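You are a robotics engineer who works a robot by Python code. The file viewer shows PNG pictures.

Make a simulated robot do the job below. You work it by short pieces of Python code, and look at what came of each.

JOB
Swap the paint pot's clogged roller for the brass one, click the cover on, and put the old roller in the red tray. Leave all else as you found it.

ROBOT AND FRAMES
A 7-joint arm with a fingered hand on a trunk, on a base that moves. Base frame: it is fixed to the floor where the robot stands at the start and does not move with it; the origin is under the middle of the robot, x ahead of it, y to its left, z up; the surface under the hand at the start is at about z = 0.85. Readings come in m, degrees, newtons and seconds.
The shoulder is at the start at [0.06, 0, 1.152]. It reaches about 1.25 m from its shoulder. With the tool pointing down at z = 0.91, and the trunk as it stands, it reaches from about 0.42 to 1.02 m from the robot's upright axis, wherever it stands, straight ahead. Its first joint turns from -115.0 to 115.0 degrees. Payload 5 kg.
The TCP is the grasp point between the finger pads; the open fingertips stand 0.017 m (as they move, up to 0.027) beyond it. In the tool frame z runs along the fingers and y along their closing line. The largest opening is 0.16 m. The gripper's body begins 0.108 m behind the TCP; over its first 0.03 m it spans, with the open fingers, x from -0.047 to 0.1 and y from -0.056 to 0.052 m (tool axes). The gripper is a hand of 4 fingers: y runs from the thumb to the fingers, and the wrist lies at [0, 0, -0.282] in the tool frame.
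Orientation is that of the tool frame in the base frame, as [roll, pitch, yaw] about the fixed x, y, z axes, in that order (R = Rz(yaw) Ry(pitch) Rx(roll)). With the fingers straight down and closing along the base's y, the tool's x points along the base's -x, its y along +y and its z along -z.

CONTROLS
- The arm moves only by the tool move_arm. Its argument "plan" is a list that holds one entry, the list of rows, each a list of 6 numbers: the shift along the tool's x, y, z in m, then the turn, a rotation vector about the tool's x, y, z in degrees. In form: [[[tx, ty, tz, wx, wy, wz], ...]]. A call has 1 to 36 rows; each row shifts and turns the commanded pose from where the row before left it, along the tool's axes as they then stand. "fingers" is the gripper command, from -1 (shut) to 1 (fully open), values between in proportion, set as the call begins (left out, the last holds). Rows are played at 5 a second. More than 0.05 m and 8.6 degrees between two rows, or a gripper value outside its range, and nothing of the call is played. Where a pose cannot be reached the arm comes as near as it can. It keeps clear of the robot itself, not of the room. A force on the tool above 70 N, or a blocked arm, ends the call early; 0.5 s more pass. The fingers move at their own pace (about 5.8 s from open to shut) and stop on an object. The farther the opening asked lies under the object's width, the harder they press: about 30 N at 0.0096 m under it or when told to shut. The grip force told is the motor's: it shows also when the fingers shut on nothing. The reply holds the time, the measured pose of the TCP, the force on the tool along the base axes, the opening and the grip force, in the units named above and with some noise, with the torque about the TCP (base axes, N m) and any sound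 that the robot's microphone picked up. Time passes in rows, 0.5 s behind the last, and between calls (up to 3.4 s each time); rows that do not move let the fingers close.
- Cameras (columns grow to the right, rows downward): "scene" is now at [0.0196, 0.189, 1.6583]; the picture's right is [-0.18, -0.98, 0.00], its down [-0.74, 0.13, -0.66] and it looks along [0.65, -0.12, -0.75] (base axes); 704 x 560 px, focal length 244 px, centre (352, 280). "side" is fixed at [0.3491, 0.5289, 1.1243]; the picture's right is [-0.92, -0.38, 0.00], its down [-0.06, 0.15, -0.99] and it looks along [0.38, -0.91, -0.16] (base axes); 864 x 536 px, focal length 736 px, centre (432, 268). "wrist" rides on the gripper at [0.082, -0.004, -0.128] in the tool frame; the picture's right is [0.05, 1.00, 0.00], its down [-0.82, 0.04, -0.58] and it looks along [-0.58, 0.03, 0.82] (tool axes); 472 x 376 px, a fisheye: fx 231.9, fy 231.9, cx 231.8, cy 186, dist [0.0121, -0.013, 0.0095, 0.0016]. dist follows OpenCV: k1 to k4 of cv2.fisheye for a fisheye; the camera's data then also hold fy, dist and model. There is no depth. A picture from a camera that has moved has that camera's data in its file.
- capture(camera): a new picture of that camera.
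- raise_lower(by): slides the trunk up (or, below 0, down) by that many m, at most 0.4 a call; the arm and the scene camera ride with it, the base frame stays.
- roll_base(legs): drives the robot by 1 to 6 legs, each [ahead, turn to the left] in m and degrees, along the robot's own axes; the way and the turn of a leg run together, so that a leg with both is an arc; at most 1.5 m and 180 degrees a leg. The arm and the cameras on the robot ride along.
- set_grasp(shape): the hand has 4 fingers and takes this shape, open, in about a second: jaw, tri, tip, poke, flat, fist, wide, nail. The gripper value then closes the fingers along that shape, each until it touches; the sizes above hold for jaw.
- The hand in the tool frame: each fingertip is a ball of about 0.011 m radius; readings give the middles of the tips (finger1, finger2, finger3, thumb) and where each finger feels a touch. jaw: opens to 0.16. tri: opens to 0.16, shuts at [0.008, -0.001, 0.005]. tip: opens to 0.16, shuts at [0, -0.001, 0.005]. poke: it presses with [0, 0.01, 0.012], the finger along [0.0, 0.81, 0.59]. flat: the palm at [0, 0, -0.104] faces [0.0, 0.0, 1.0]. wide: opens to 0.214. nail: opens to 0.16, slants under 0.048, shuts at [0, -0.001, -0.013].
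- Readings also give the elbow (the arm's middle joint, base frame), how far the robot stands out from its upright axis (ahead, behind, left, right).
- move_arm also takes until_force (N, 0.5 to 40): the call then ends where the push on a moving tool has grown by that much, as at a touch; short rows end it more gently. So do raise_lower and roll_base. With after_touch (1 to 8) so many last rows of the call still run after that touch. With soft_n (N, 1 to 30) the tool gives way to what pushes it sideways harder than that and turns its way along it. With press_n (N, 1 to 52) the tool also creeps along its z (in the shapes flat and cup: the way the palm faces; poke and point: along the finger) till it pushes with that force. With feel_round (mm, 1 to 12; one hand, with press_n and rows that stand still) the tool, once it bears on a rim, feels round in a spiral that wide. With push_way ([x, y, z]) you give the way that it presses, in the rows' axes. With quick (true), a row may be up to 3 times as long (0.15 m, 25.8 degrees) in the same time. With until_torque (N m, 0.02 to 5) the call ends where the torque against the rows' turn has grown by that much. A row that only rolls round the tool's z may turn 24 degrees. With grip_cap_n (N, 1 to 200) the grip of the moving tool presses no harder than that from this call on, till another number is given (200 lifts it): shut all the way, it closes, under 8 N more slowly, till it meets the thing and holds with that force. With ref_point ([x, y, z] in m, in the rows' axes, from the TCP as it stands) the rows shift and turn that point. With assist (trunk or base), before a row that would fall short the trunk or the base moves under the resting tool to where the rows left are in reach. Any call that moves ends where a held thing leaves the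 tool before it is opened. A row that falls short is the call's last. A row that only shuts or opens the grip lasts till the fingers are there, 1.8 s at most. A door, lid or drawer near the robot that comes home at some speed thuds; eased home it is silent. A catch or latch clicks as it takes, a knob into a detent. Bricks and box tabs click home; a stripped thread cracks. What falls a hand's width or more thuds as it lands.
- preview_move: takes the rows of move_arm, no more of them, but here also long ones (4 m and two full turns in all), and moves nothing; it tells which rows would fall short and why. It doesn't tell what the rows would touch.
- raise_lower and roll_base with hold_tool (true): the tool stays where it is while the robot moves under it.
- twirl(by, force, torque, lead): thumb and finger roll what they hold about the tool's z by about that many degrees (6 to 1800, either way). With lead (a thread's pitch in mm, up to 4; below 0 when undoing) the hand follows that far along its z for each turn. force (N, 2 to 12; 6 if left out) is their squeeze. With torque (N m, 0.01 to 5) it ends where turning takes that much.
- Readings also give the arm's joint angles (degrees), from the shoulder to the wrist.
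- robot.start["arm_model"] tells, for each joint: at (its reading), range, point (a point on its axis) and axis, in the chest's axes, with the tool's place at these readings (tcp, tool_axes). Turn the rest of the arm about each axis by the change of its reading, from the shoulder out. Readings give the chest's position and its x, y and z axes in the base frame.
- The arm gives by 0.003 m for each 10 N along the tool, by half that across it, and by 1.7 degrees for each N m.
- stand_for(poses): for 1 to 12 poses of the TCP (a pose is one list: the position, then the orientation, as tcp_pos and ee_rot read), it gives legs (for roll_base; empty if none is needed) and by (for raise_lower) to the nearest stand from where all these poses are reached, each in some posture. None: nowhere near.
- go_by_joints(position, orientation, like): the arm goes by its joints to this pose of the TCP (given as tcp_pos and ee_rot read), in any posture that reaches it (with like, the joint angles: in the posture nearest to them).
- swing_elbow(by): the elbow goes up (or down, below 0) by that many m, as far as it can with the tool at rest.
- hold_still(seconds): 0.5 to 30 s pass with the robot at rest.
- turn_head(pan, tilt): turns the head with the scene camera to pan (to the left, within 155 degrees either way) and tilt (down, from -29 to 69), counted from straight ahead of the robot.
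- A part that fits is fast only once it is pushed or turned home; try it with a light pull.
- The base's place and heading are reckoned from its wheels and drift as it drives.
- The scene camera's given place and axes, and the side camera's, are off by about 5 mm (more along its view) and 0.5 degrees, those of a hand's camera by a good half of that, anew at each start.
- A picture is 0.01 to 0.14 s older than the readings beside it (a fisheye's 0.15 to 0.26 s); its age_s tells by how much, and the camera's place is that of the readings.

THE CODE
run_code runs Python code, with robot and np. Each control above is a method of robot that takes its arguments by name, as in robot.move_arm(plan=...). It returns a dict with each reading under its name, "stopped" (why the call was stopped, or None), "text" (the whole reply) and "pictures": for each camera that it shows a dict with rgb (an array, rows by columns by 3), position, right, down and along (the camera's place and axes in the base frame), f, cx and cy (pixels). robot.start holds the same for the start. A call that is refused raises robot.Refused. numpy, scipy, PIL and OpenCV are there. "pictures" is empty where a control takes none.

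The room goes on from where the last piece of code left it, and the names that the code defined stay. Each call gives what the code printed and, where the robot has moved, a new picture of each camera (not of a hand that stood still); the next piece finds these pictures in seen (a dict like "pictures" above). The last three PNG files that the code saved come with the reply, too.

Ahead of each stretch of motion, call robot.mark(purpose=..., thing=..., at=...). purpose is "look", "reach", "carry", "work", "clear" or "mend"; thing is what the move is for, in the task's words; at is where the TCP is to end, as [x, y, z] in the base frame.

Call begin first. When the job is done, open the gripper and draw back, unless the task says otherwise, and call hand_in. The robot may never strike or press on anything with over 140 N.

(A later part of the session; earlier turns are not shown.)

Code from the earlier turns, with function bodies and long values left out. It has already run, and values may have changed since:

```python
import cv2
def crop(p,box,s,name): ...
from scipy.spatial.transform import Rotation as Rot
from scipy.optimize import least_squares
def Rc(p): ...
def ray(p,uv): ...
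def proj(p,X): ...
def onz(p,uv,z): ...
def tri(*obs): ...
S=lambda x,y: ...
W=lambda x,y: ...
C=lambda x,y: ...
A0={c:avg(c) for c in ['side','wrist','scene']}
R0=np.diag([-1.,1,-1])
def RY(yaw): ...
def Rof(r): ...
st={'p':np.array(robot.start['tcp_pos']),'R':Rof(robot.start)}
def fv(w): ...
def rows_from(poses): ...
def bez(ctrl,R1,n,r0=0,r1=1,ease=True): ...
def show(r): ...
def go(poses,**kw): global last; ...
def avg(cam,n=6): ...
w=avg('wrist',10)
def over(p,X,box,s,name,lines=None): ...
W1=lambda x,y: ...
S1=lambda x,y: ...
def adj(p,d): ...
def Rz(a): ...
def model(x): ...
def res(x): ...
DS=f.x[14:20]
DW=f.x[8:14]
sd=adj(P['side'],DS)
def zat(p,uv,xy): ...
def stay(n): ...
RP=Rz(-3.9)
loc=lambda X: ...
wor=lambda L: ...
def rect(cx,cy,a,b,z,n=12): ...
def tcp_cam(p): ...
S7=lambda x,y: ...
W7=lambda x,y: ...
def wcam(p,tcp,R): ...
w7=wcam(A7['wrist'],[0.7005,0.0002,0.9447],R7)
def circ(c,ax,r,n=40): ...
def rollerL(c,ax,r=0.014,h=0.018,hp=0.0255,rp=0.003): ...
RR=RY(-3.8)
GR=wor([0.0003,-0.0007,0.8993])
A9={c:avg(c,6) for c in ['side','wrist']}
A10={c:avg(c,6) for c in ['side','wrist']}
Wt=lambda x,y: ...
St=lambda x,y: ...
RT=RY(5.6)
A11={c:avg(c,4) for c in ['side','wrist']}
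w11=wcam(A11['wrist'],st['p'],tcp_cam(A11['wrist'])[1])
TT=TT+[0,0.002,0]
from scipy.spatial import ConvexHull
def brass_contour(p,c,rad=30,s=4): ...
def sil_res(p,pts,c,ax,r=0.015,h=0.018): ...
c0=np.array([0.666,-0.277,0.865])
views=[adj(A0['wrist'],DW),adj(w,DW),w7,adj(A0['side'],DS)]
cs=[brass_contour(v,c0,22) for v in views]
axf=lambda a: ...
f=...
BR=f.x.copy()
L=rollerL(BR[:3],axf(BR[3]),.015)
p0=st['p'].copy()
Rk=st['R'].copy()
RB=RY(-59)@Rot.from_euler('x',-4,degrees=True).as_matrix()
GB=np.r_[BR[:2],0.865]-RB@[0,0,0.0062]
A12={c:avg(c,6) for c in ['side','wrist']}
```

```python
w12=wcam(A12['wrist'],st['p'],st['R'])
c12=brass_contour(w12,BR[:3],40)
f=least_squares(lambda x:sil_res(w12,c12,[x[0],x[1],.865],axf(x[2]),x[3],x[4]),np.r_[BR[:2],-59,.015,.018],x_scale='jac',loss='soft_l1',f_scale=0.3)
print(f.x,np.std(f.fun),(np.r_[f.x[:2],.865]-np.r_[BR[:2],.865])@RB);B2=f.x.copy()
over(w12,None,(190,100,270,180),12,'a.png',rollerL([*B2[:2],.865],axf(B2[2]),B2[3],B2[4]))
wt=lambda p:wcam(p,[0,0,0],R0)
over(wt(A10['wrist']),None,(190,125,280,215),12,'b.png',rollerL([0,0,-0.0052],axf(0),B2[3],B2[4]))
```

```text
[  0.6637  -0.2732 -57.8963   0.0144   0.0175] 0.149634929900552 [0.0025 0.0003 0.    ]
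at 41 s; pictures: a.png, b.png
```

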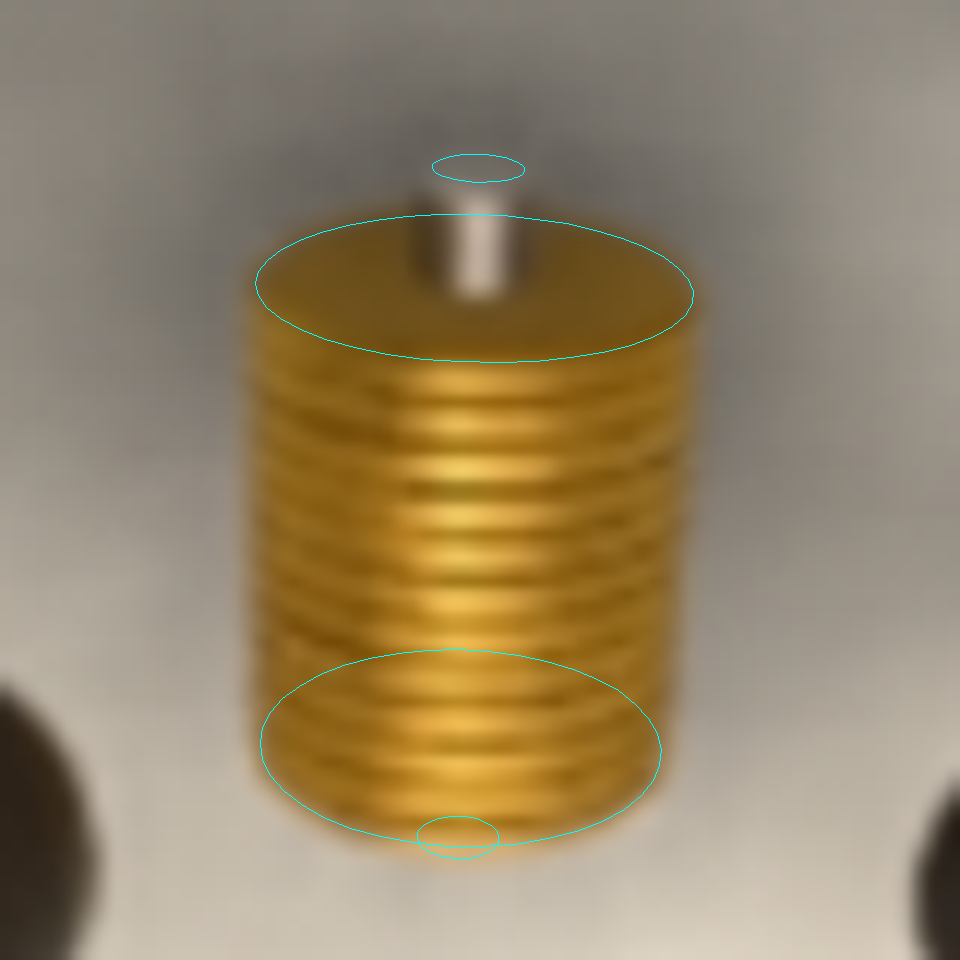

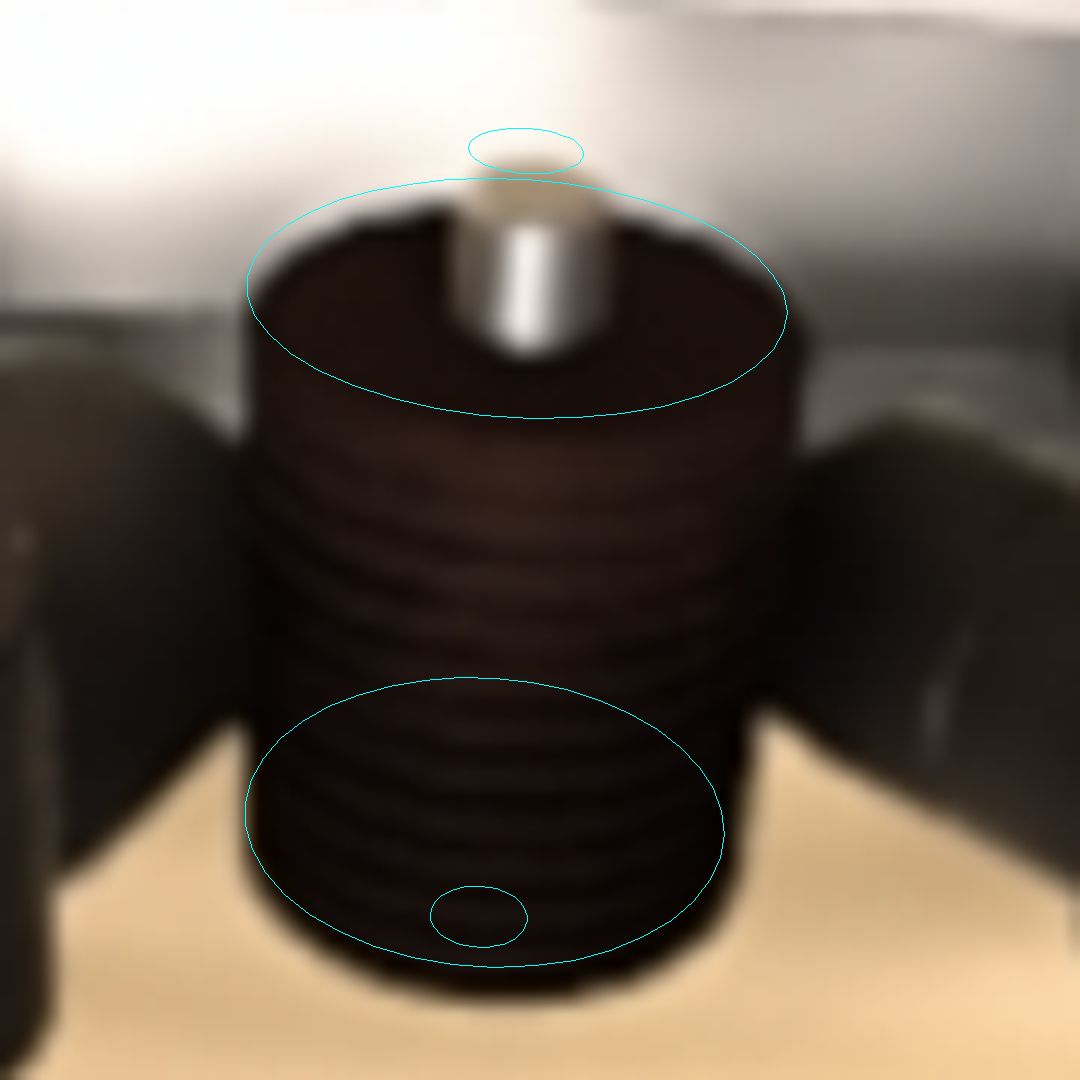

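```python
RB=RY(-57.9)@Rot.from_euler('x',-4,degrees=True).as_matrix()
GB=np.r_[B2[:2],0.865]-RB@[0,0,0.0062]
r=go([(GB+[0,0,z],RB) for z in [.035,.030,.025,.02,.015,.01,.005,.002,0]],until_force=3,fingers=fv(0.040))
if not r['stopped']:
    A13={c:avg(c,4) for c in ['side','wrist']}
    r=go(stay(3),fingers=-1,grip_cap_n=14)
A14={c:avg(c,6) for c in ['side','wrist']}
crop(A14['wrist'],(130,100,340,260),6,'a.png')
crop(A14['side'],(340,290,540,410),7,'b.png')
```

```text
stopped stopped in row 9: the force on the tool changed by as much as was asked; the commanded pose now lies on the row's line, as far along as the tool got cmd [ 0.6652 -0.2737  0.8712]
time_s: 43.8
tcp_pos: [0.6652, -0.2737, 0.8712]
ee_rot: [176.0, -0.1, 122.0]
contact_force: [-0.9, 0.7, 0.2]
wrist_torque: [0.0, 0.04, 0.03]
width: 0.0416
gripper_force: 0.1
shape: tip
fingertips: [[0.0297, 0.1254, -0.0161], [0.0002, 0.0307, 0.0061], [-0.0304, 0.1246, -0.0148], [-0.0016, -0.033, 0.0038]]
touch: [-, -, -, [-0.0015, -0.0372, 0.0187]]
joint angles: [32.9, 40.4, 9.3, 105.1, -4.9, 32.8, -53.9]
joints allow a turn about the tool's z of: [280.0, -160.0]
stopped in row 9: the force on the tool changed by as much as was asked; the commanded pose now lies on the row's line, as far along as the tool got
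at 44 s; pictures: scene, wrist, side, a.png, b.png
```

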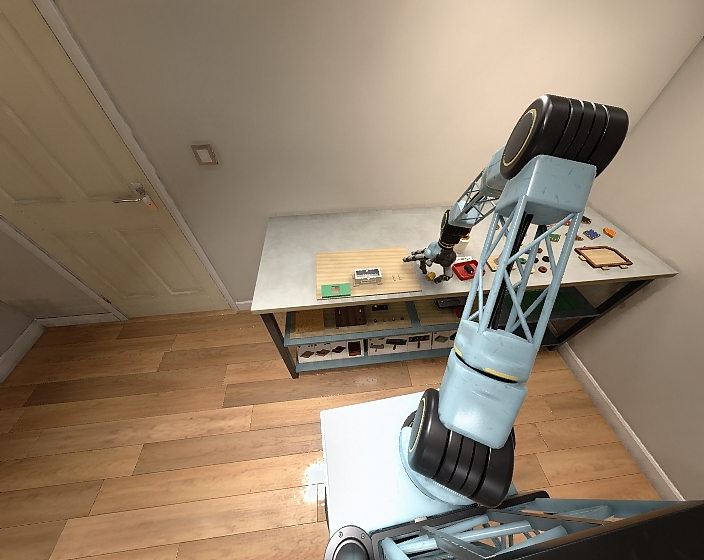

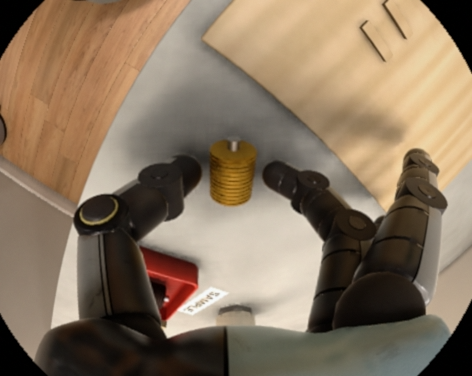

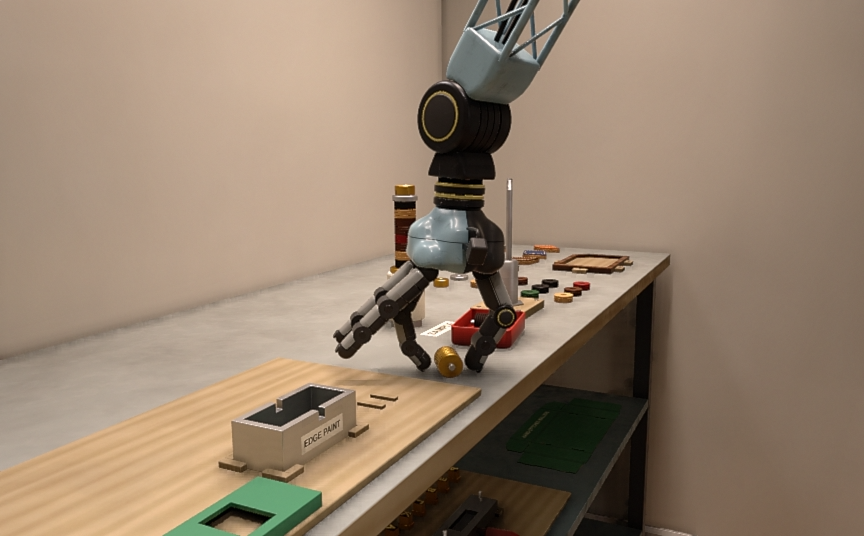

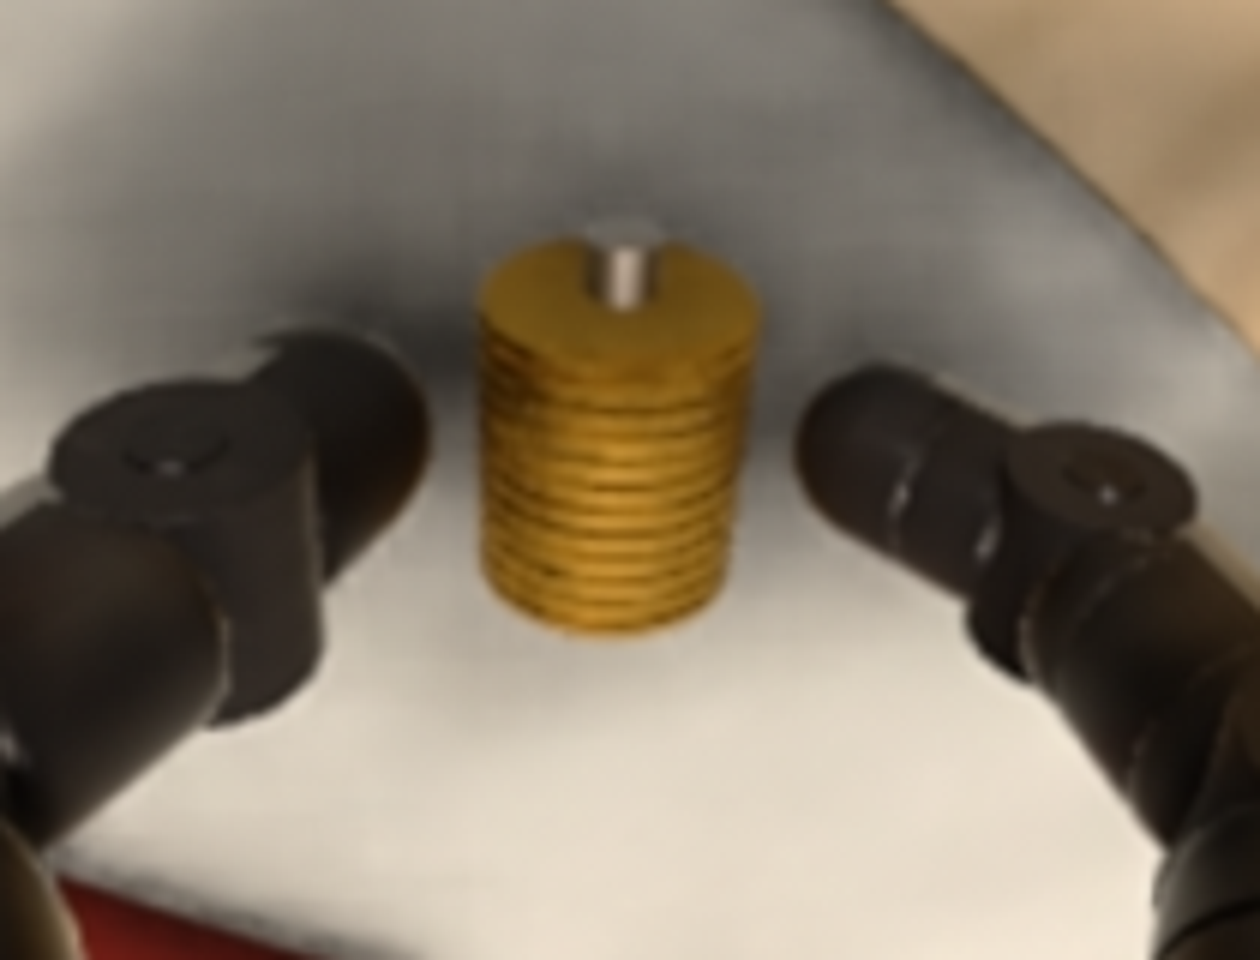

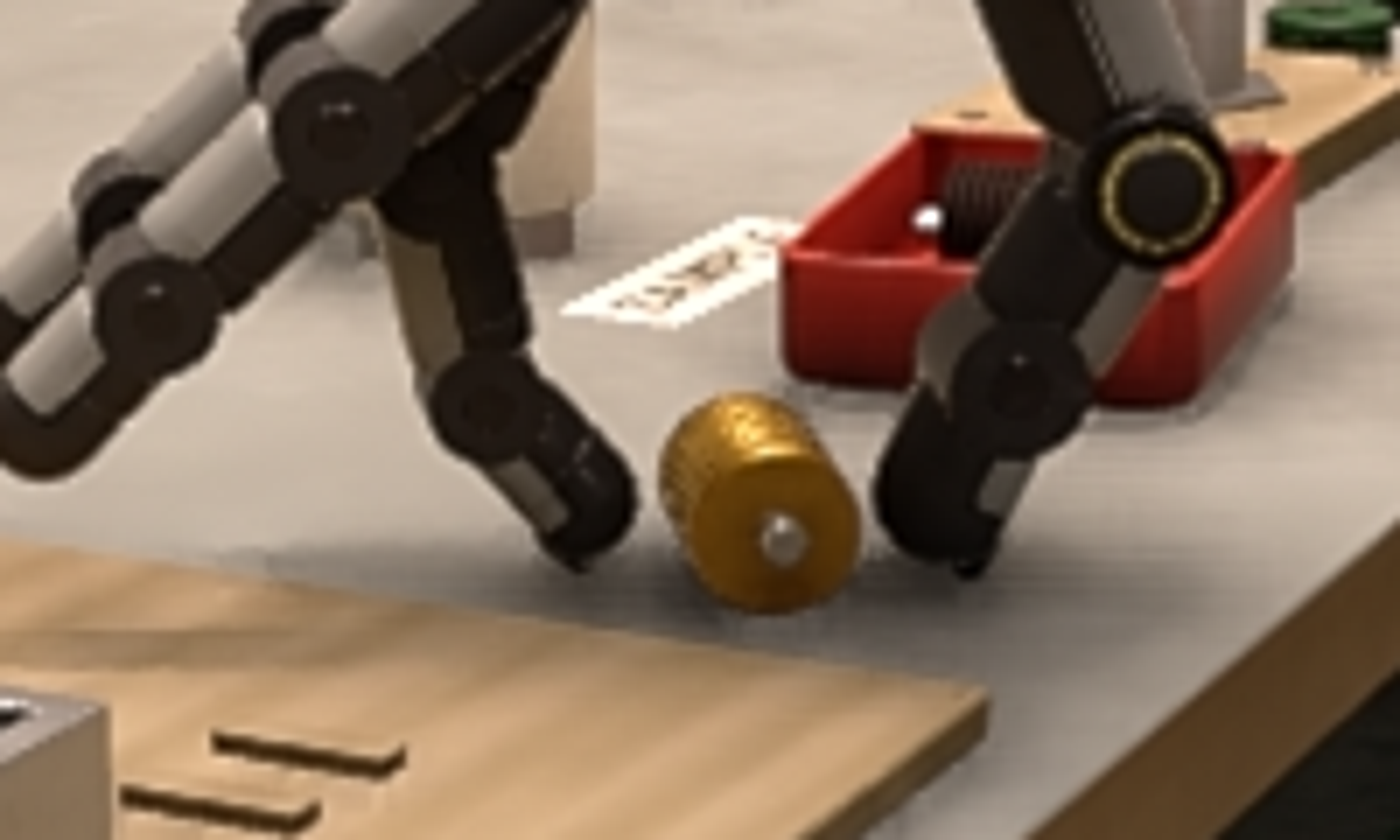

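```python
st['p']=np.array([0.6640,-0.2736,0.8712]);st['R']=RB
r=go(stay(3),fingers=-1,grip_cap_n=14)
A15={c:avg(c,4) for c in ['wrist']}
if 0.023<r['width']<0.031:
    robot.mark(purpose='carry',thing='brass roller',at=(GR+[0,0,0.001]).tolist())
    p0=st['p'].copy()
    ps=[(p0+[0,0,z],RB) for z in [.004,.013]]
    sv=dict(st);st['p']=ps[-1][0]
    ps+=bez([p0+[0,0,0.11],GR+[-0.005,-0.05,0.085],GR+[0,0,0.03]],RR,16,0.1,0.9)
    st.update(sv);print(np.array([loc(p) for p,_ in ps]))
    r=go(ps)
A16={c:avg(c,8) for c in ['side','wrist']}
print(tcp_cam(A16['wrist'])[0])
crop(A15['wrist'],(130,100,340,260),6,'a.png')
crop(A16['wrist'],(130,100,340,260),6,'b.png')
crop(A16['side'],(180,300,400,470),6,'c.png')
```

```text
stopped None cmd [ 0.664  -0.2736  0.8712]
time_s: 46.4
tcp_pos: [0.6654, -0.2738, 0.8716]
ee_rot: [176.0, -0.1, 122.0]
contact_force: [0.0, -0.6, 0.8]
mean force: [-0.01, -0.03, 0.09]
wrist_torque: [0.02, 0.03, -0.03]
width: 0.028
gripper_force: 14.0
shape: tip
fingertips: [[0.03, 0.0944, 0.004], [0.0004, 0.0224, 0.0051], [-0.0299, 0.0984, 0.0036], [0.0005, -0.0239, 0.0029]]
touch: [-, [-0.0005, 0.0157, 0.0054], -, [0.0, -0.0142, 0.0034]]
joint angles: [33.0, 40.4, 9.4, 105.1, -4.8, 32.8, -53.9]
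joints allow a turn about the tool's z of: [280.0, -160.0]
[[-0.0177 -0.2759  0.8752]
 [-0.0177 -0.2759  0.8842]
 [-0.0176 -0.2753  0.8927]
 [-0.0174 -0.2719  0.9054]
 [-0.0168 -0.2633  0.9201]
 [-0.0157 -0.2486  0.9342]
 [-0.0143 -0.2288  0.9458]
 [-0.0126 -0.2054  0.9546]
 [-0.0109 -0.1799  0.9607]
 [-0.009  -0.1531  0.9641]
 [-0.0072 -0.1262  0.9652]
 [-0.0054 -0.0999  0.9641]
 [-0.0038 -0.0751  0.961 ]
 [-0.0024 -0.0526  0.9562]
 [-0.0013 -0.0333  0.9498]
 [-0.0004 -0.0178  0.9425]
 [ 0.0001 -0.0069  0.9351]
 [ 0.0003 -0.0007  0.9293]]
stopped None cmd [ 0.7007 -0.0002  0.9293]
time_s: 50.5
tcp_pos: [0.7021, -0.0005, 0.9293]
ee_rot: [179.9, 0.1, 176.1]
contact_force: [-0.7, 0.2, -2.2]
wrist_torque: [0.03, -0.03, 0.02]
width: 0.028
gripper_force: 14.1
shape: tip
fingertips: [[0.03, 0.0944, 0.004], [0.0004, 0.0224, 0.0051], [-0.0302, 0.0941, 0.0041], [0.0005, -0.0239, 0.0029]]
touch: [-, [-0.0001, 0.0161, 0.0053], -, [-0.0002, -0.0138, 0.0029]]
joint angles: [16.5, 36.0, 21.5, 106.6, -19.0, 40.8, -70.3]
joints allow a turn about the tool's z of: [310.0, -140.0]
[0.7037 0.0007 0.9284]
at 50 s; pictures: scene, wrist, side, a.png, b.png, c.png
```

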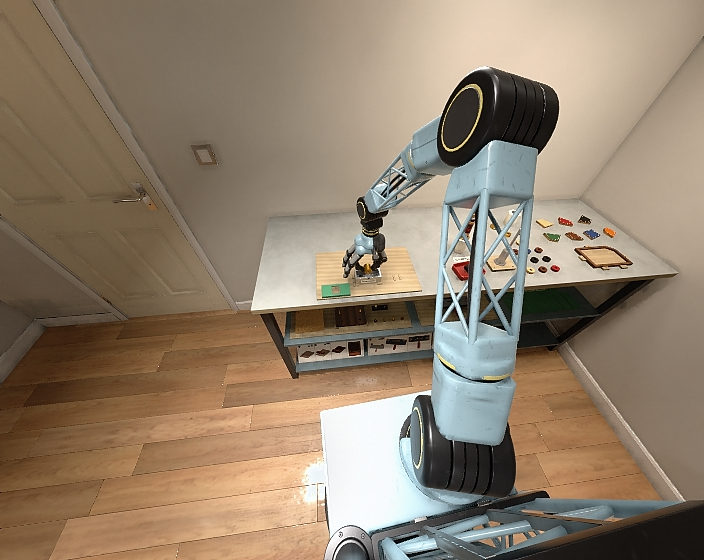

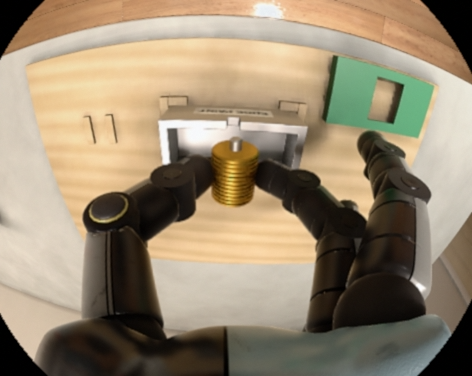

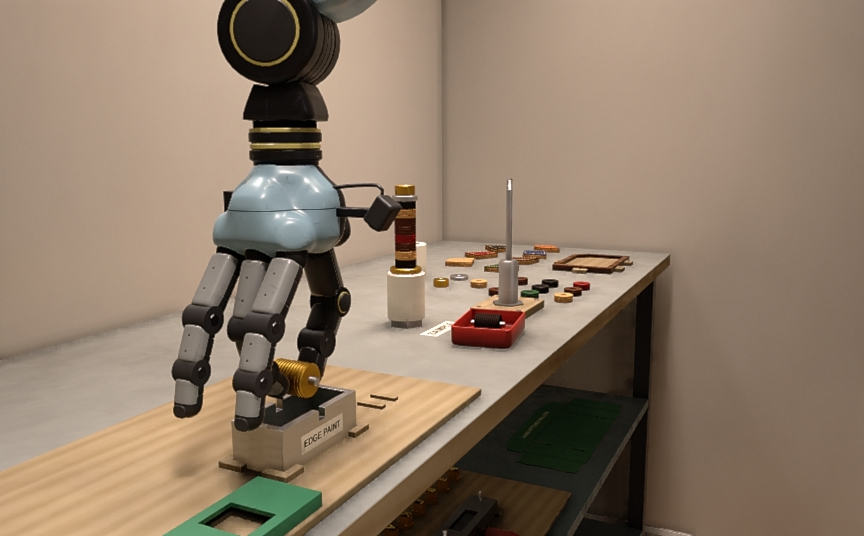

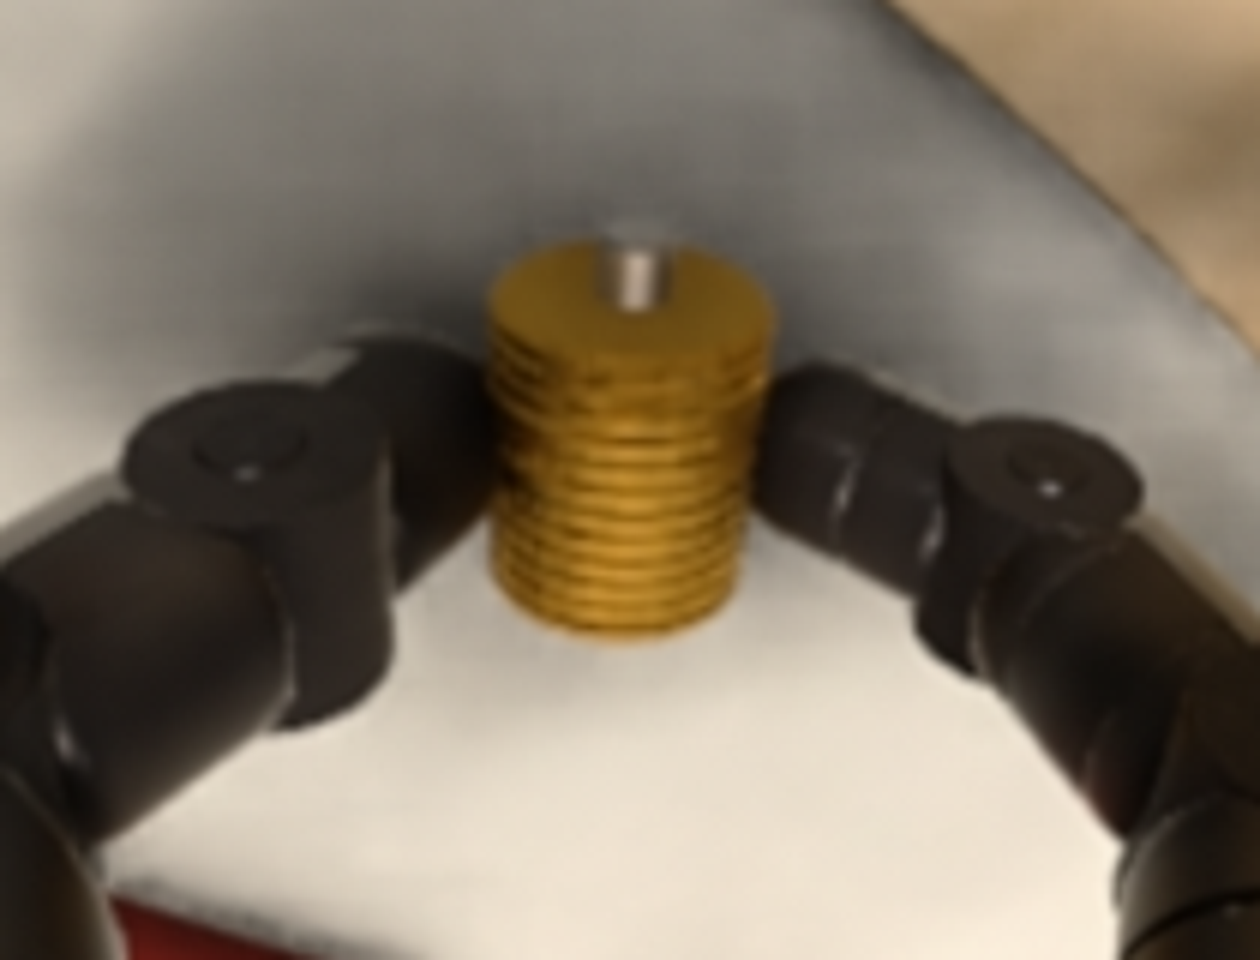

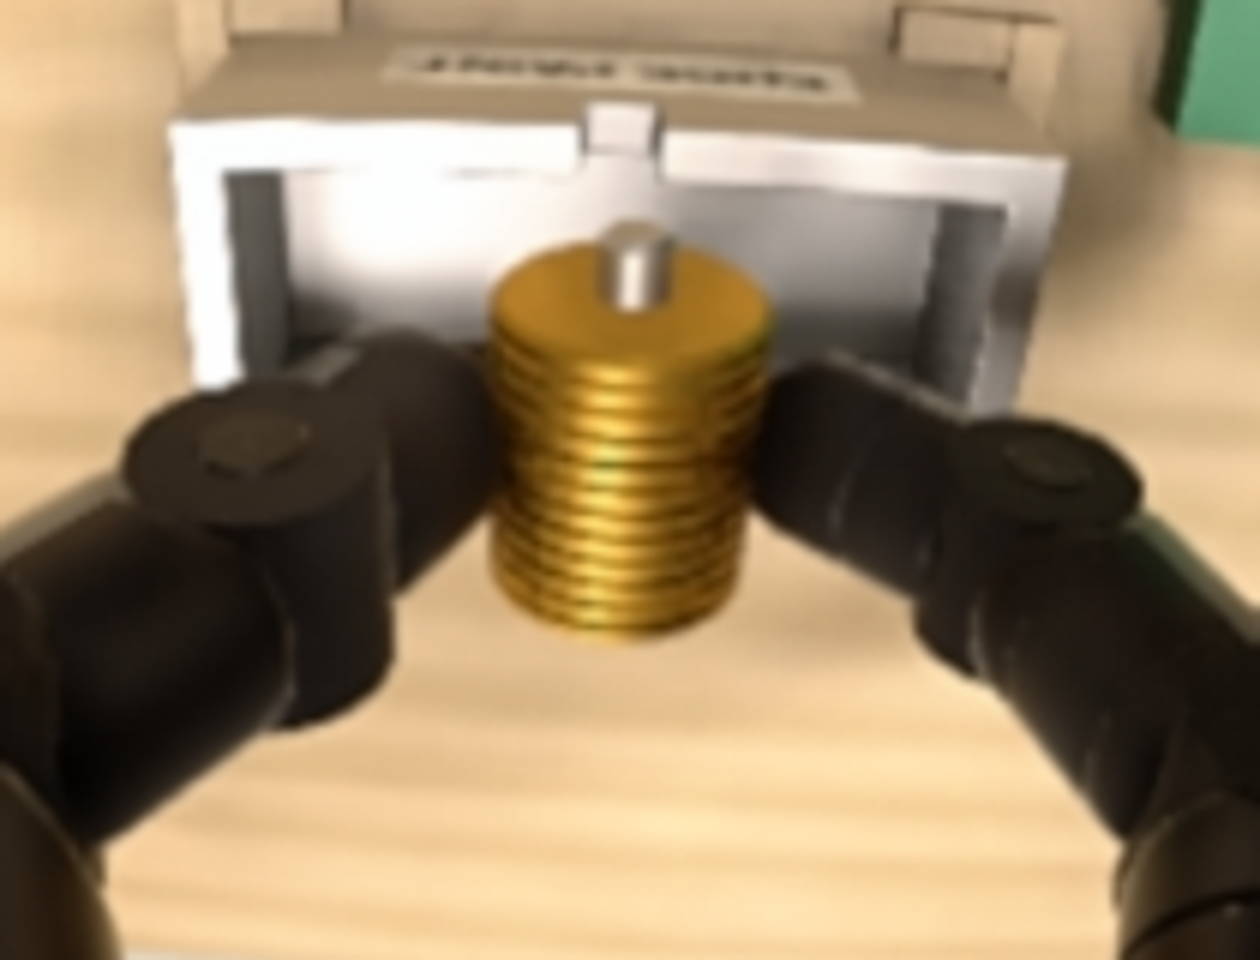

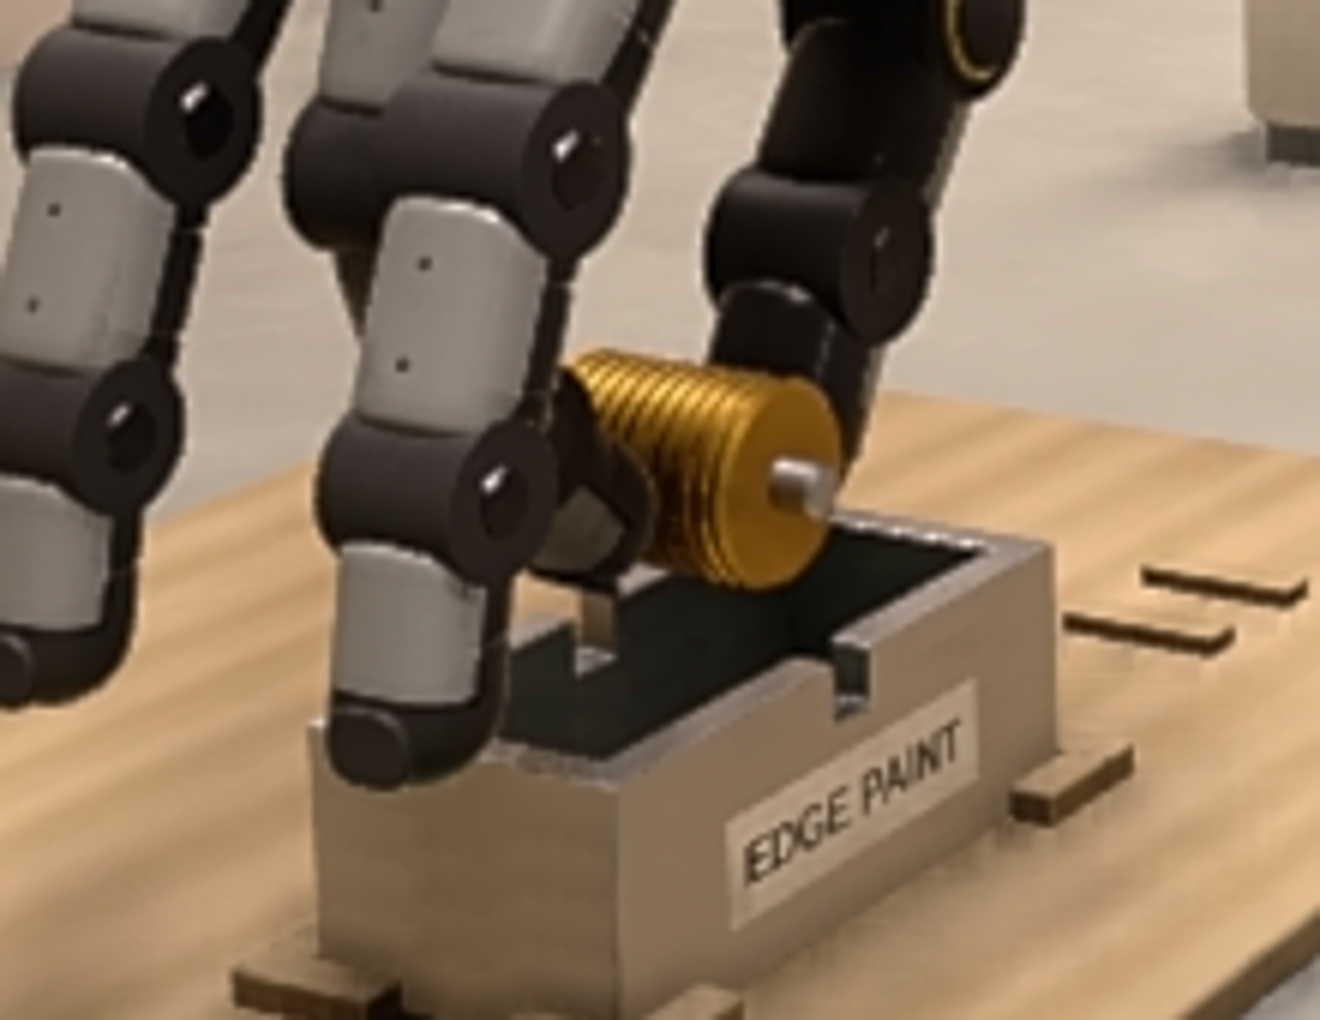

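```python
Wc=lambda x,y:(130+x/6,100+y/6)
Lp=np.array([[-.0257,-.055,.8997],[-.0257,.055,.8997],[-.0193,-.0487,.8997],[-.0193,.0487,.8997],[-.0257,-.0045,.8997],[-.0257,.0045,.8997]])
ob={'A9':(A9,[(89,236),(1147,285),(155,293),(1085,338),(580,243),(670,246)],.8993),'A10':(A10,[(194,90),(1033,131),(245,139),(979,177),(579,95),(656,99)],.9443),'A16':(A16,[(168,122),(1064,161),(222,172),(1008,209),(581,125),(662,129)],.9293)}
sol={}
for k,(A,o,z) in ob.items():
    o=np.array([Wc(*q) for q in o])
    f=least_squares(lambda x:np.r_[(proj(wcam(A['wrist'],x[:3],RY(x[3])),Lp)-o).ravel()/.3,(x[2]-z)/.0005],[0,0,z,0],x_scale='jac');print(k,f.x,np.std(f.fun));sol[k]=f.x
for k,A,a,b in [('A10',A10,(626,248),(823,382)),('A16',A16,(637,236),(821,493))]:
    wc=wcam(A['wrist'],wor(sol[k][:3]),RY(sol[k][3]-3.9))
    X,e=tri((wc,Wc(*a)),(sd,S7(*b)));print(k,'pin end',loc(X),e)
def fit_in_hand(p,c):
    f=least_squares(lambda x:np.r_[sil_res(p,c,x[:3],axf(x[3]),0.0148,0.0178),(x[2]+0.006)/.002],[0,0,-.006,0],x_scale='jac',loss='soft_l1',f_scale=.3);return f.x,np.std(f.fun)
p=wt(A16['wrist']);print(fit_in_hand(p,brass_contour(p,[0,0,-.005],42)))
p=wt(A15['wrist']);print(fit_in_hand(p,brass_contour(p,[0,0,-.005],42)))
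im=np.hstack([A10['side']['rgb'][335:390,270:335],A16['side']['rgb'][353:408,270:335]]);crop(im,(0,0,130,55),11,'a.png')
im=np.hstack([A10['wrist']['rgb'][130:215,200:270],A16['wrist']['rgb'][130:215,200:270]]);crop(im,(0,0,140,85),10,'b.png')
```

```text
A9 [ 0.0005 -0.0002  0.8976 -0.1299] 1.564257837504651
A10 [0.0012 0.0006 0.9429 0.009 ] 1.6060711994529855
A16 [ 0.002   0.0001  0.9289 -0.2968] 1.1237420559140663
A10 pin end [-0.0234  0.0008  0.9409] [0.0003 0.0003]
A16 pin end [-0.0229  0.0016  0.9245] [0.0003 0.0003]
(array([ 0.0011,  0.0015, -0.0055, -0.861 ]), np.float64(4.481462657741407))
(array([ 0.0009,  0.0014, -0.006 , -1.5828]), np.float64(4.665662596457961))
at 50 s; pictures: a.png, b.png
```

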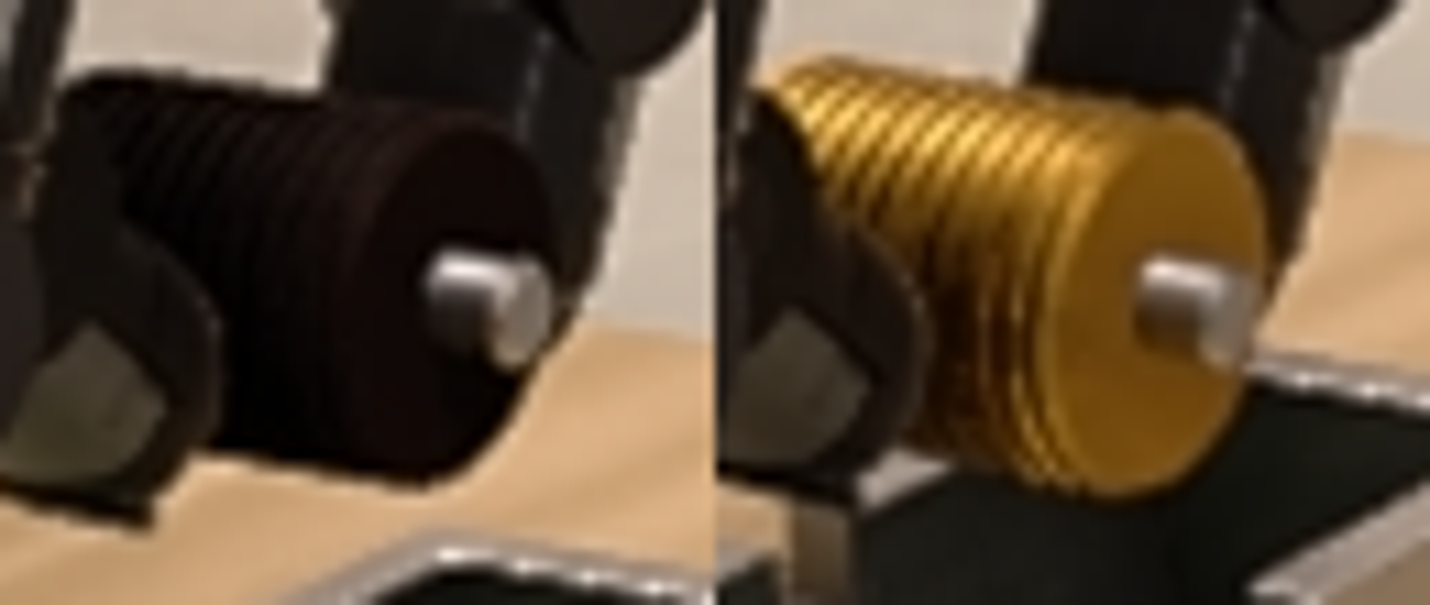

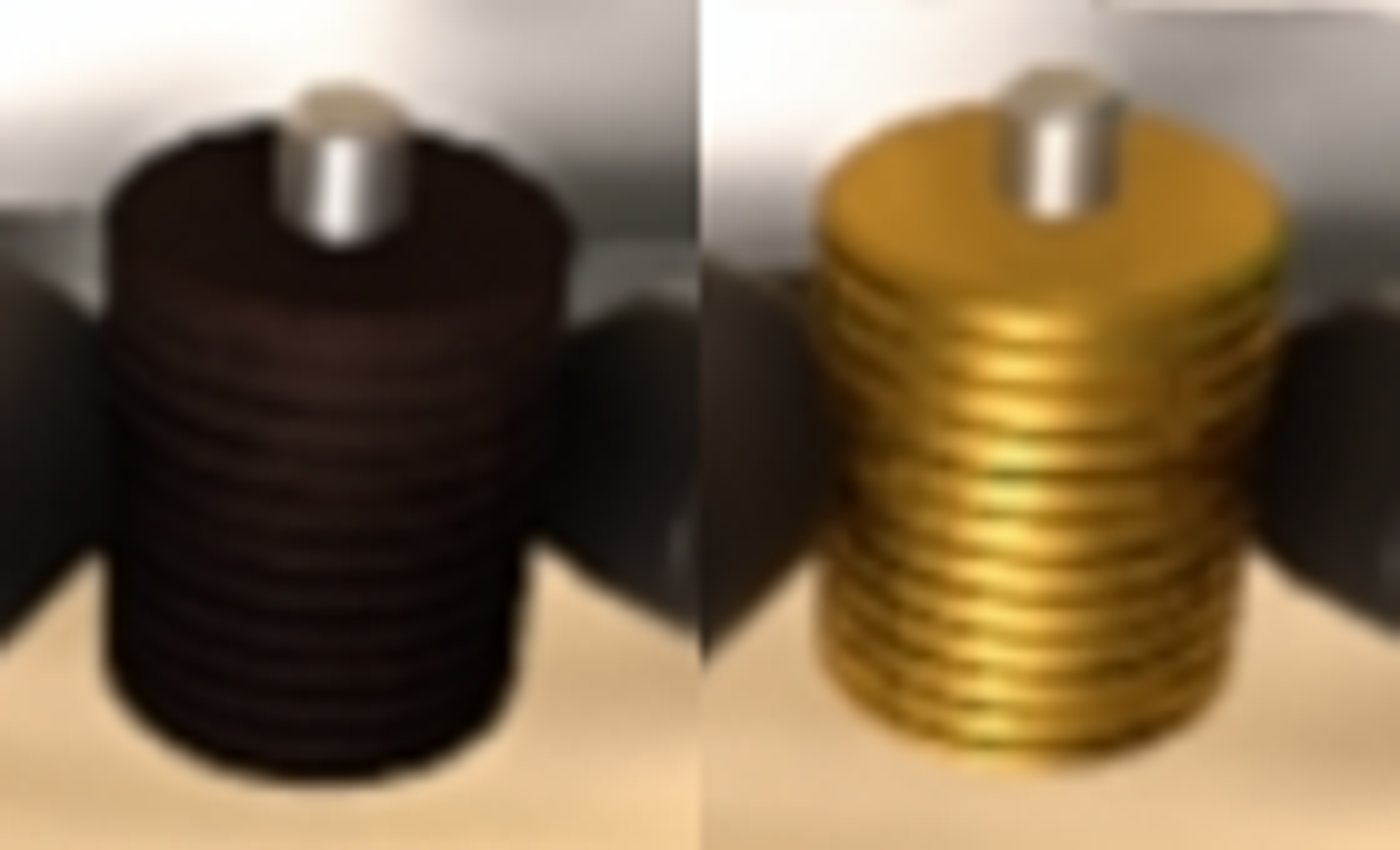

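```python
RR2=RY(-3.4);GS=GR+RP@[-0.0012,-0.0015,0]
r=go([(np.r_[GS[:2],z],RR2) for z in [.926,.922,.918,.915,.912]],until_force=2.5)
A17={c:avg(c,6) for c in ['side','wrist']}
crop(A17['wrist'],(130,100,340,260),6,'b.png')
crop(A17['side'],(180,300,400,470),6,'c.png')
```

```text
stopped None cmd [ 0.6994 -0.0016  0.912 ]
time_s: 52.0
tcp_pos: [0.7022, -0.0012, 0.9123]
ee_rot: [179.8, 0.1, 176.5]
contact_force: [-0.2, -0.2, -1.8]
wrist_torque: [-0.01, 0.03, -0.03]
width: 0.028
gripper_force: 13.9
shape: tip
fingertips: [[0.03, 0.0944, 0.004], [0.0004, 0.0224, 0.0051], [-0.0302, 0.0941, 0.0041], [0.0005, -0.0239, 0.0029]]
touch: [-, [-0.0002, 0.0157, 0.0054], -, [0.0004, -0.0147, 0.0032]]
joint angles: [16.3, 37.3, 21.0, 106.9, -19.8, 39.2, -70.4]
joints allow a turn about the tool's z of: [310.0, -140.0]
at 52 s; pictures: scene, wrist, side, b.png, c.png
```

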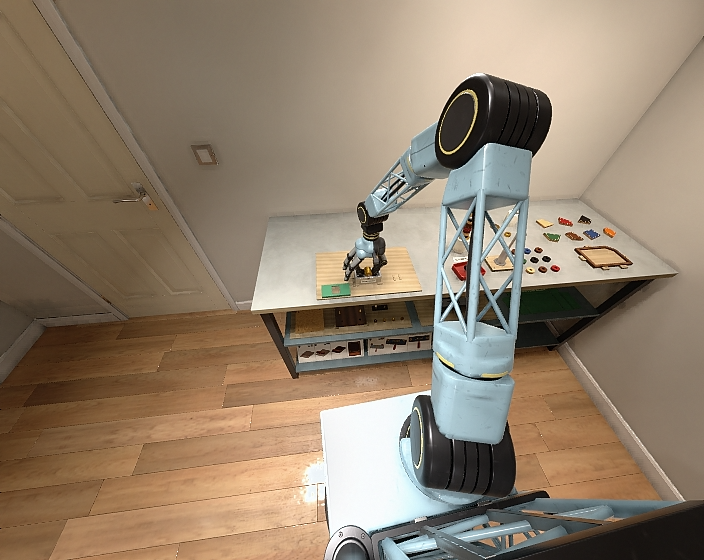

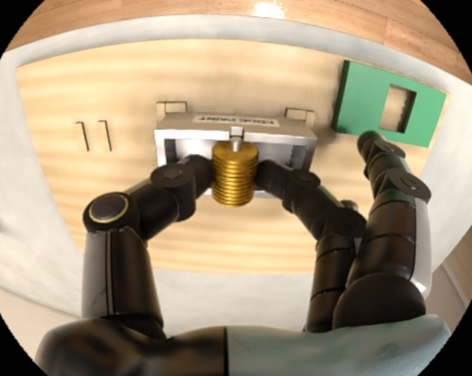

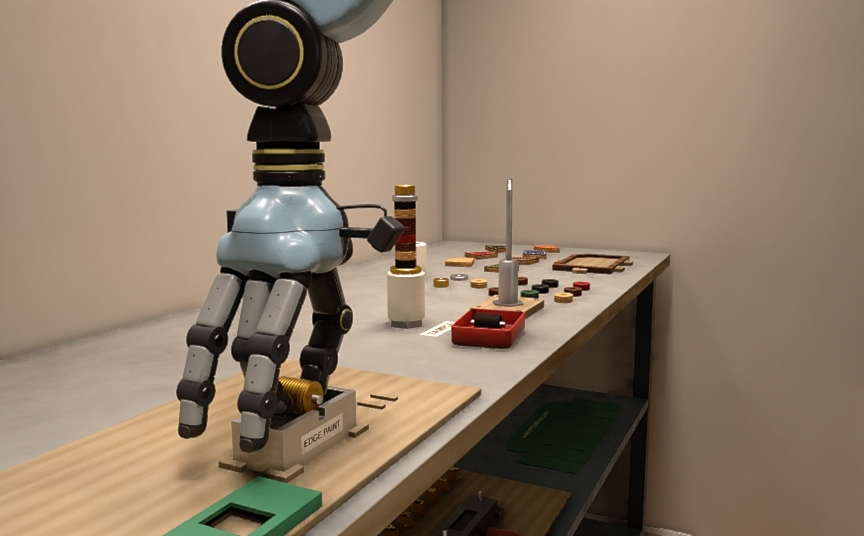

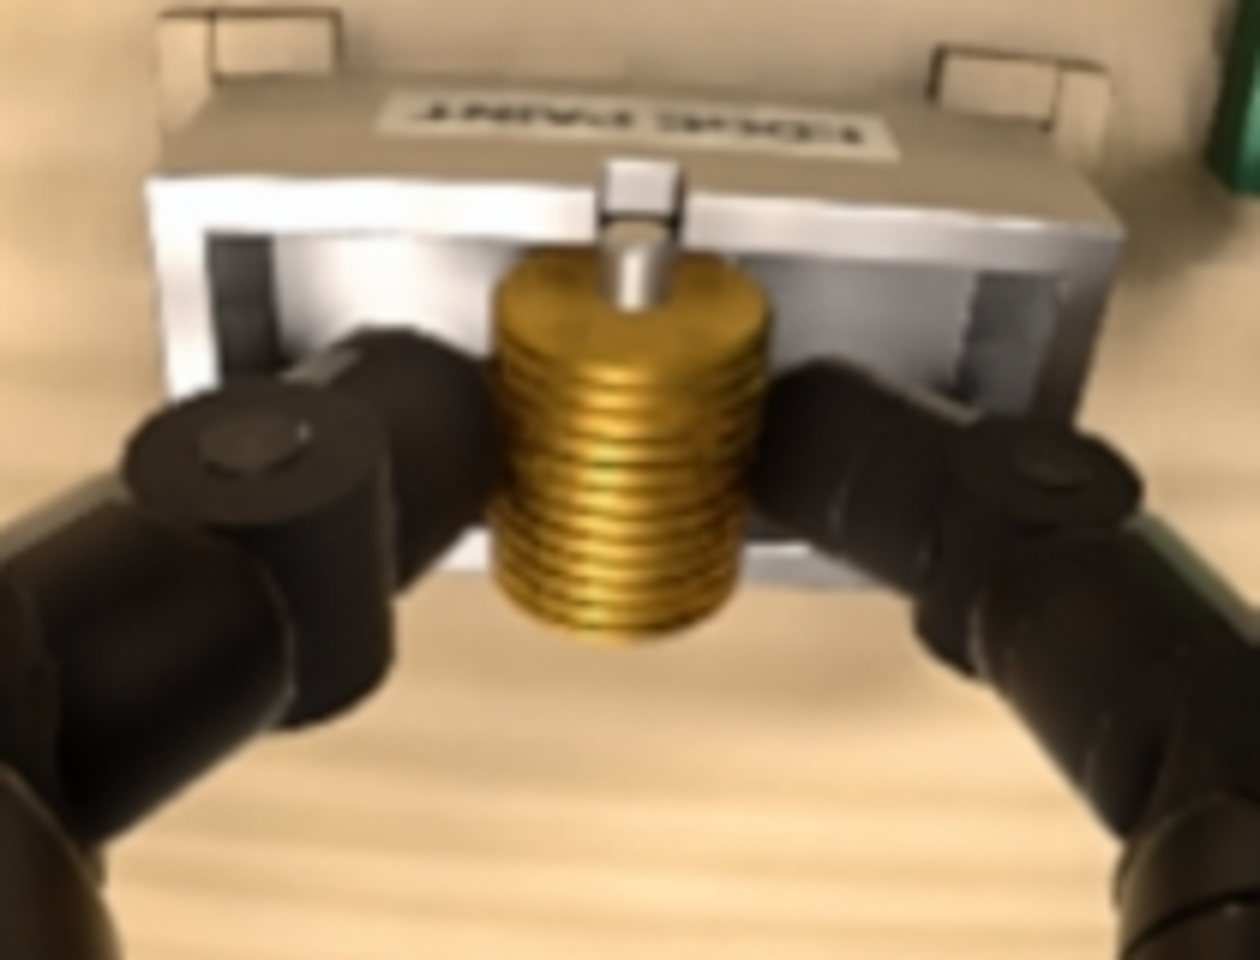

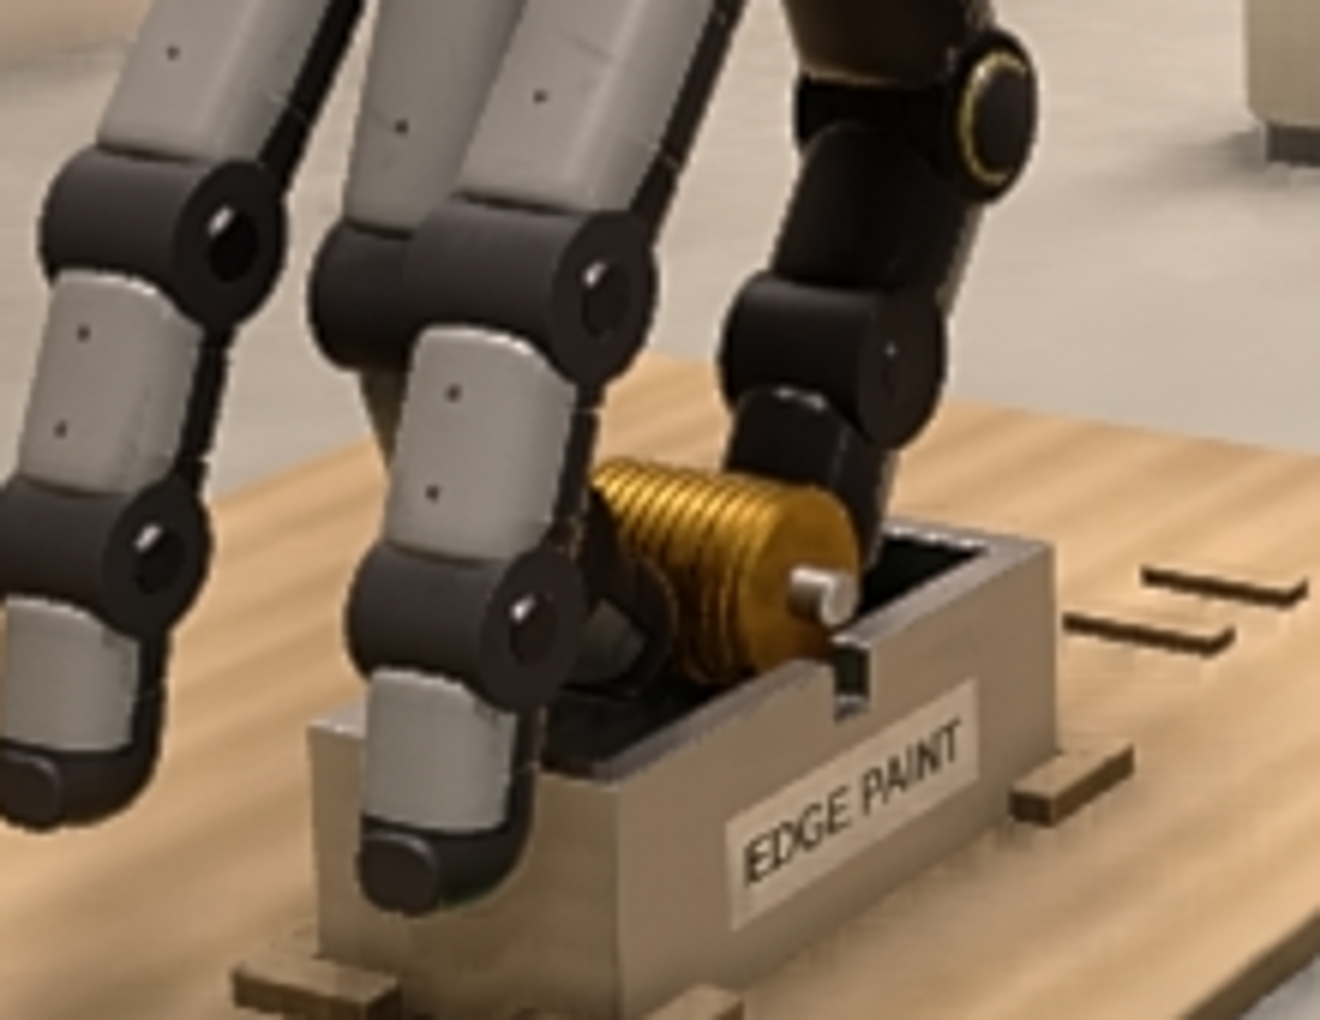

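```python
GS=GS+[0,0.0003,0]
r=go([(np.r_[GS[:2],z],RR2) for z in [.910,.908,.906,.904,.902,.9005,.899,.898,.897,.896]],until_force=3.5)
A18={c:avg(c,6) for c in ['side','wrist']}
crop(A18['wrist'],(130,100,340,260),6,'b.png')
crop(A18['side'],(180,300,400,470),6,'c.png')
```

```text
stopped stopped in row 10: the force on the tool changed by as much as was asked; the commanded pose now lies on the row's line, as far along as the tool got cmd [ 0.7006 -0.0004  0.8995]
time_s: 54.5
tcp_pos: [0.7006, -0.0004, 0.8995]
ee_rot: [179.8, 0.1, 176.5]
contact_force: [-0.1, -0.4, -1.4]
wrist_torque: [0.0, 0.0, 0.01]
width: 0.028
gripper_force: 13.7
shape: tip
fingertips: [[0.03, 0.0944, 0.004], [0.0004, 0.0224, 0.0051], [-0.0302, 0.0941, 0.0041], [0.0005, -0.0239, 0.0029]]
touch: [-, [0.0001, 0.0162, 0.005], -, [-0.0002, -0.0137, 0.0028]]
joint angles: [15.9, 38.3, 20.5, 107.1, -20.3, 38.1, -69.9]
joints allow a turn about the tool's z of: [310.0, -140.0]
stopped in row 10: the force on the tool changed by as much as was asked; the commanded pose now lies on the row's line, as far along as the tool got
at 54 s; pictures: scene, wrist, side, b.png, c.png
```

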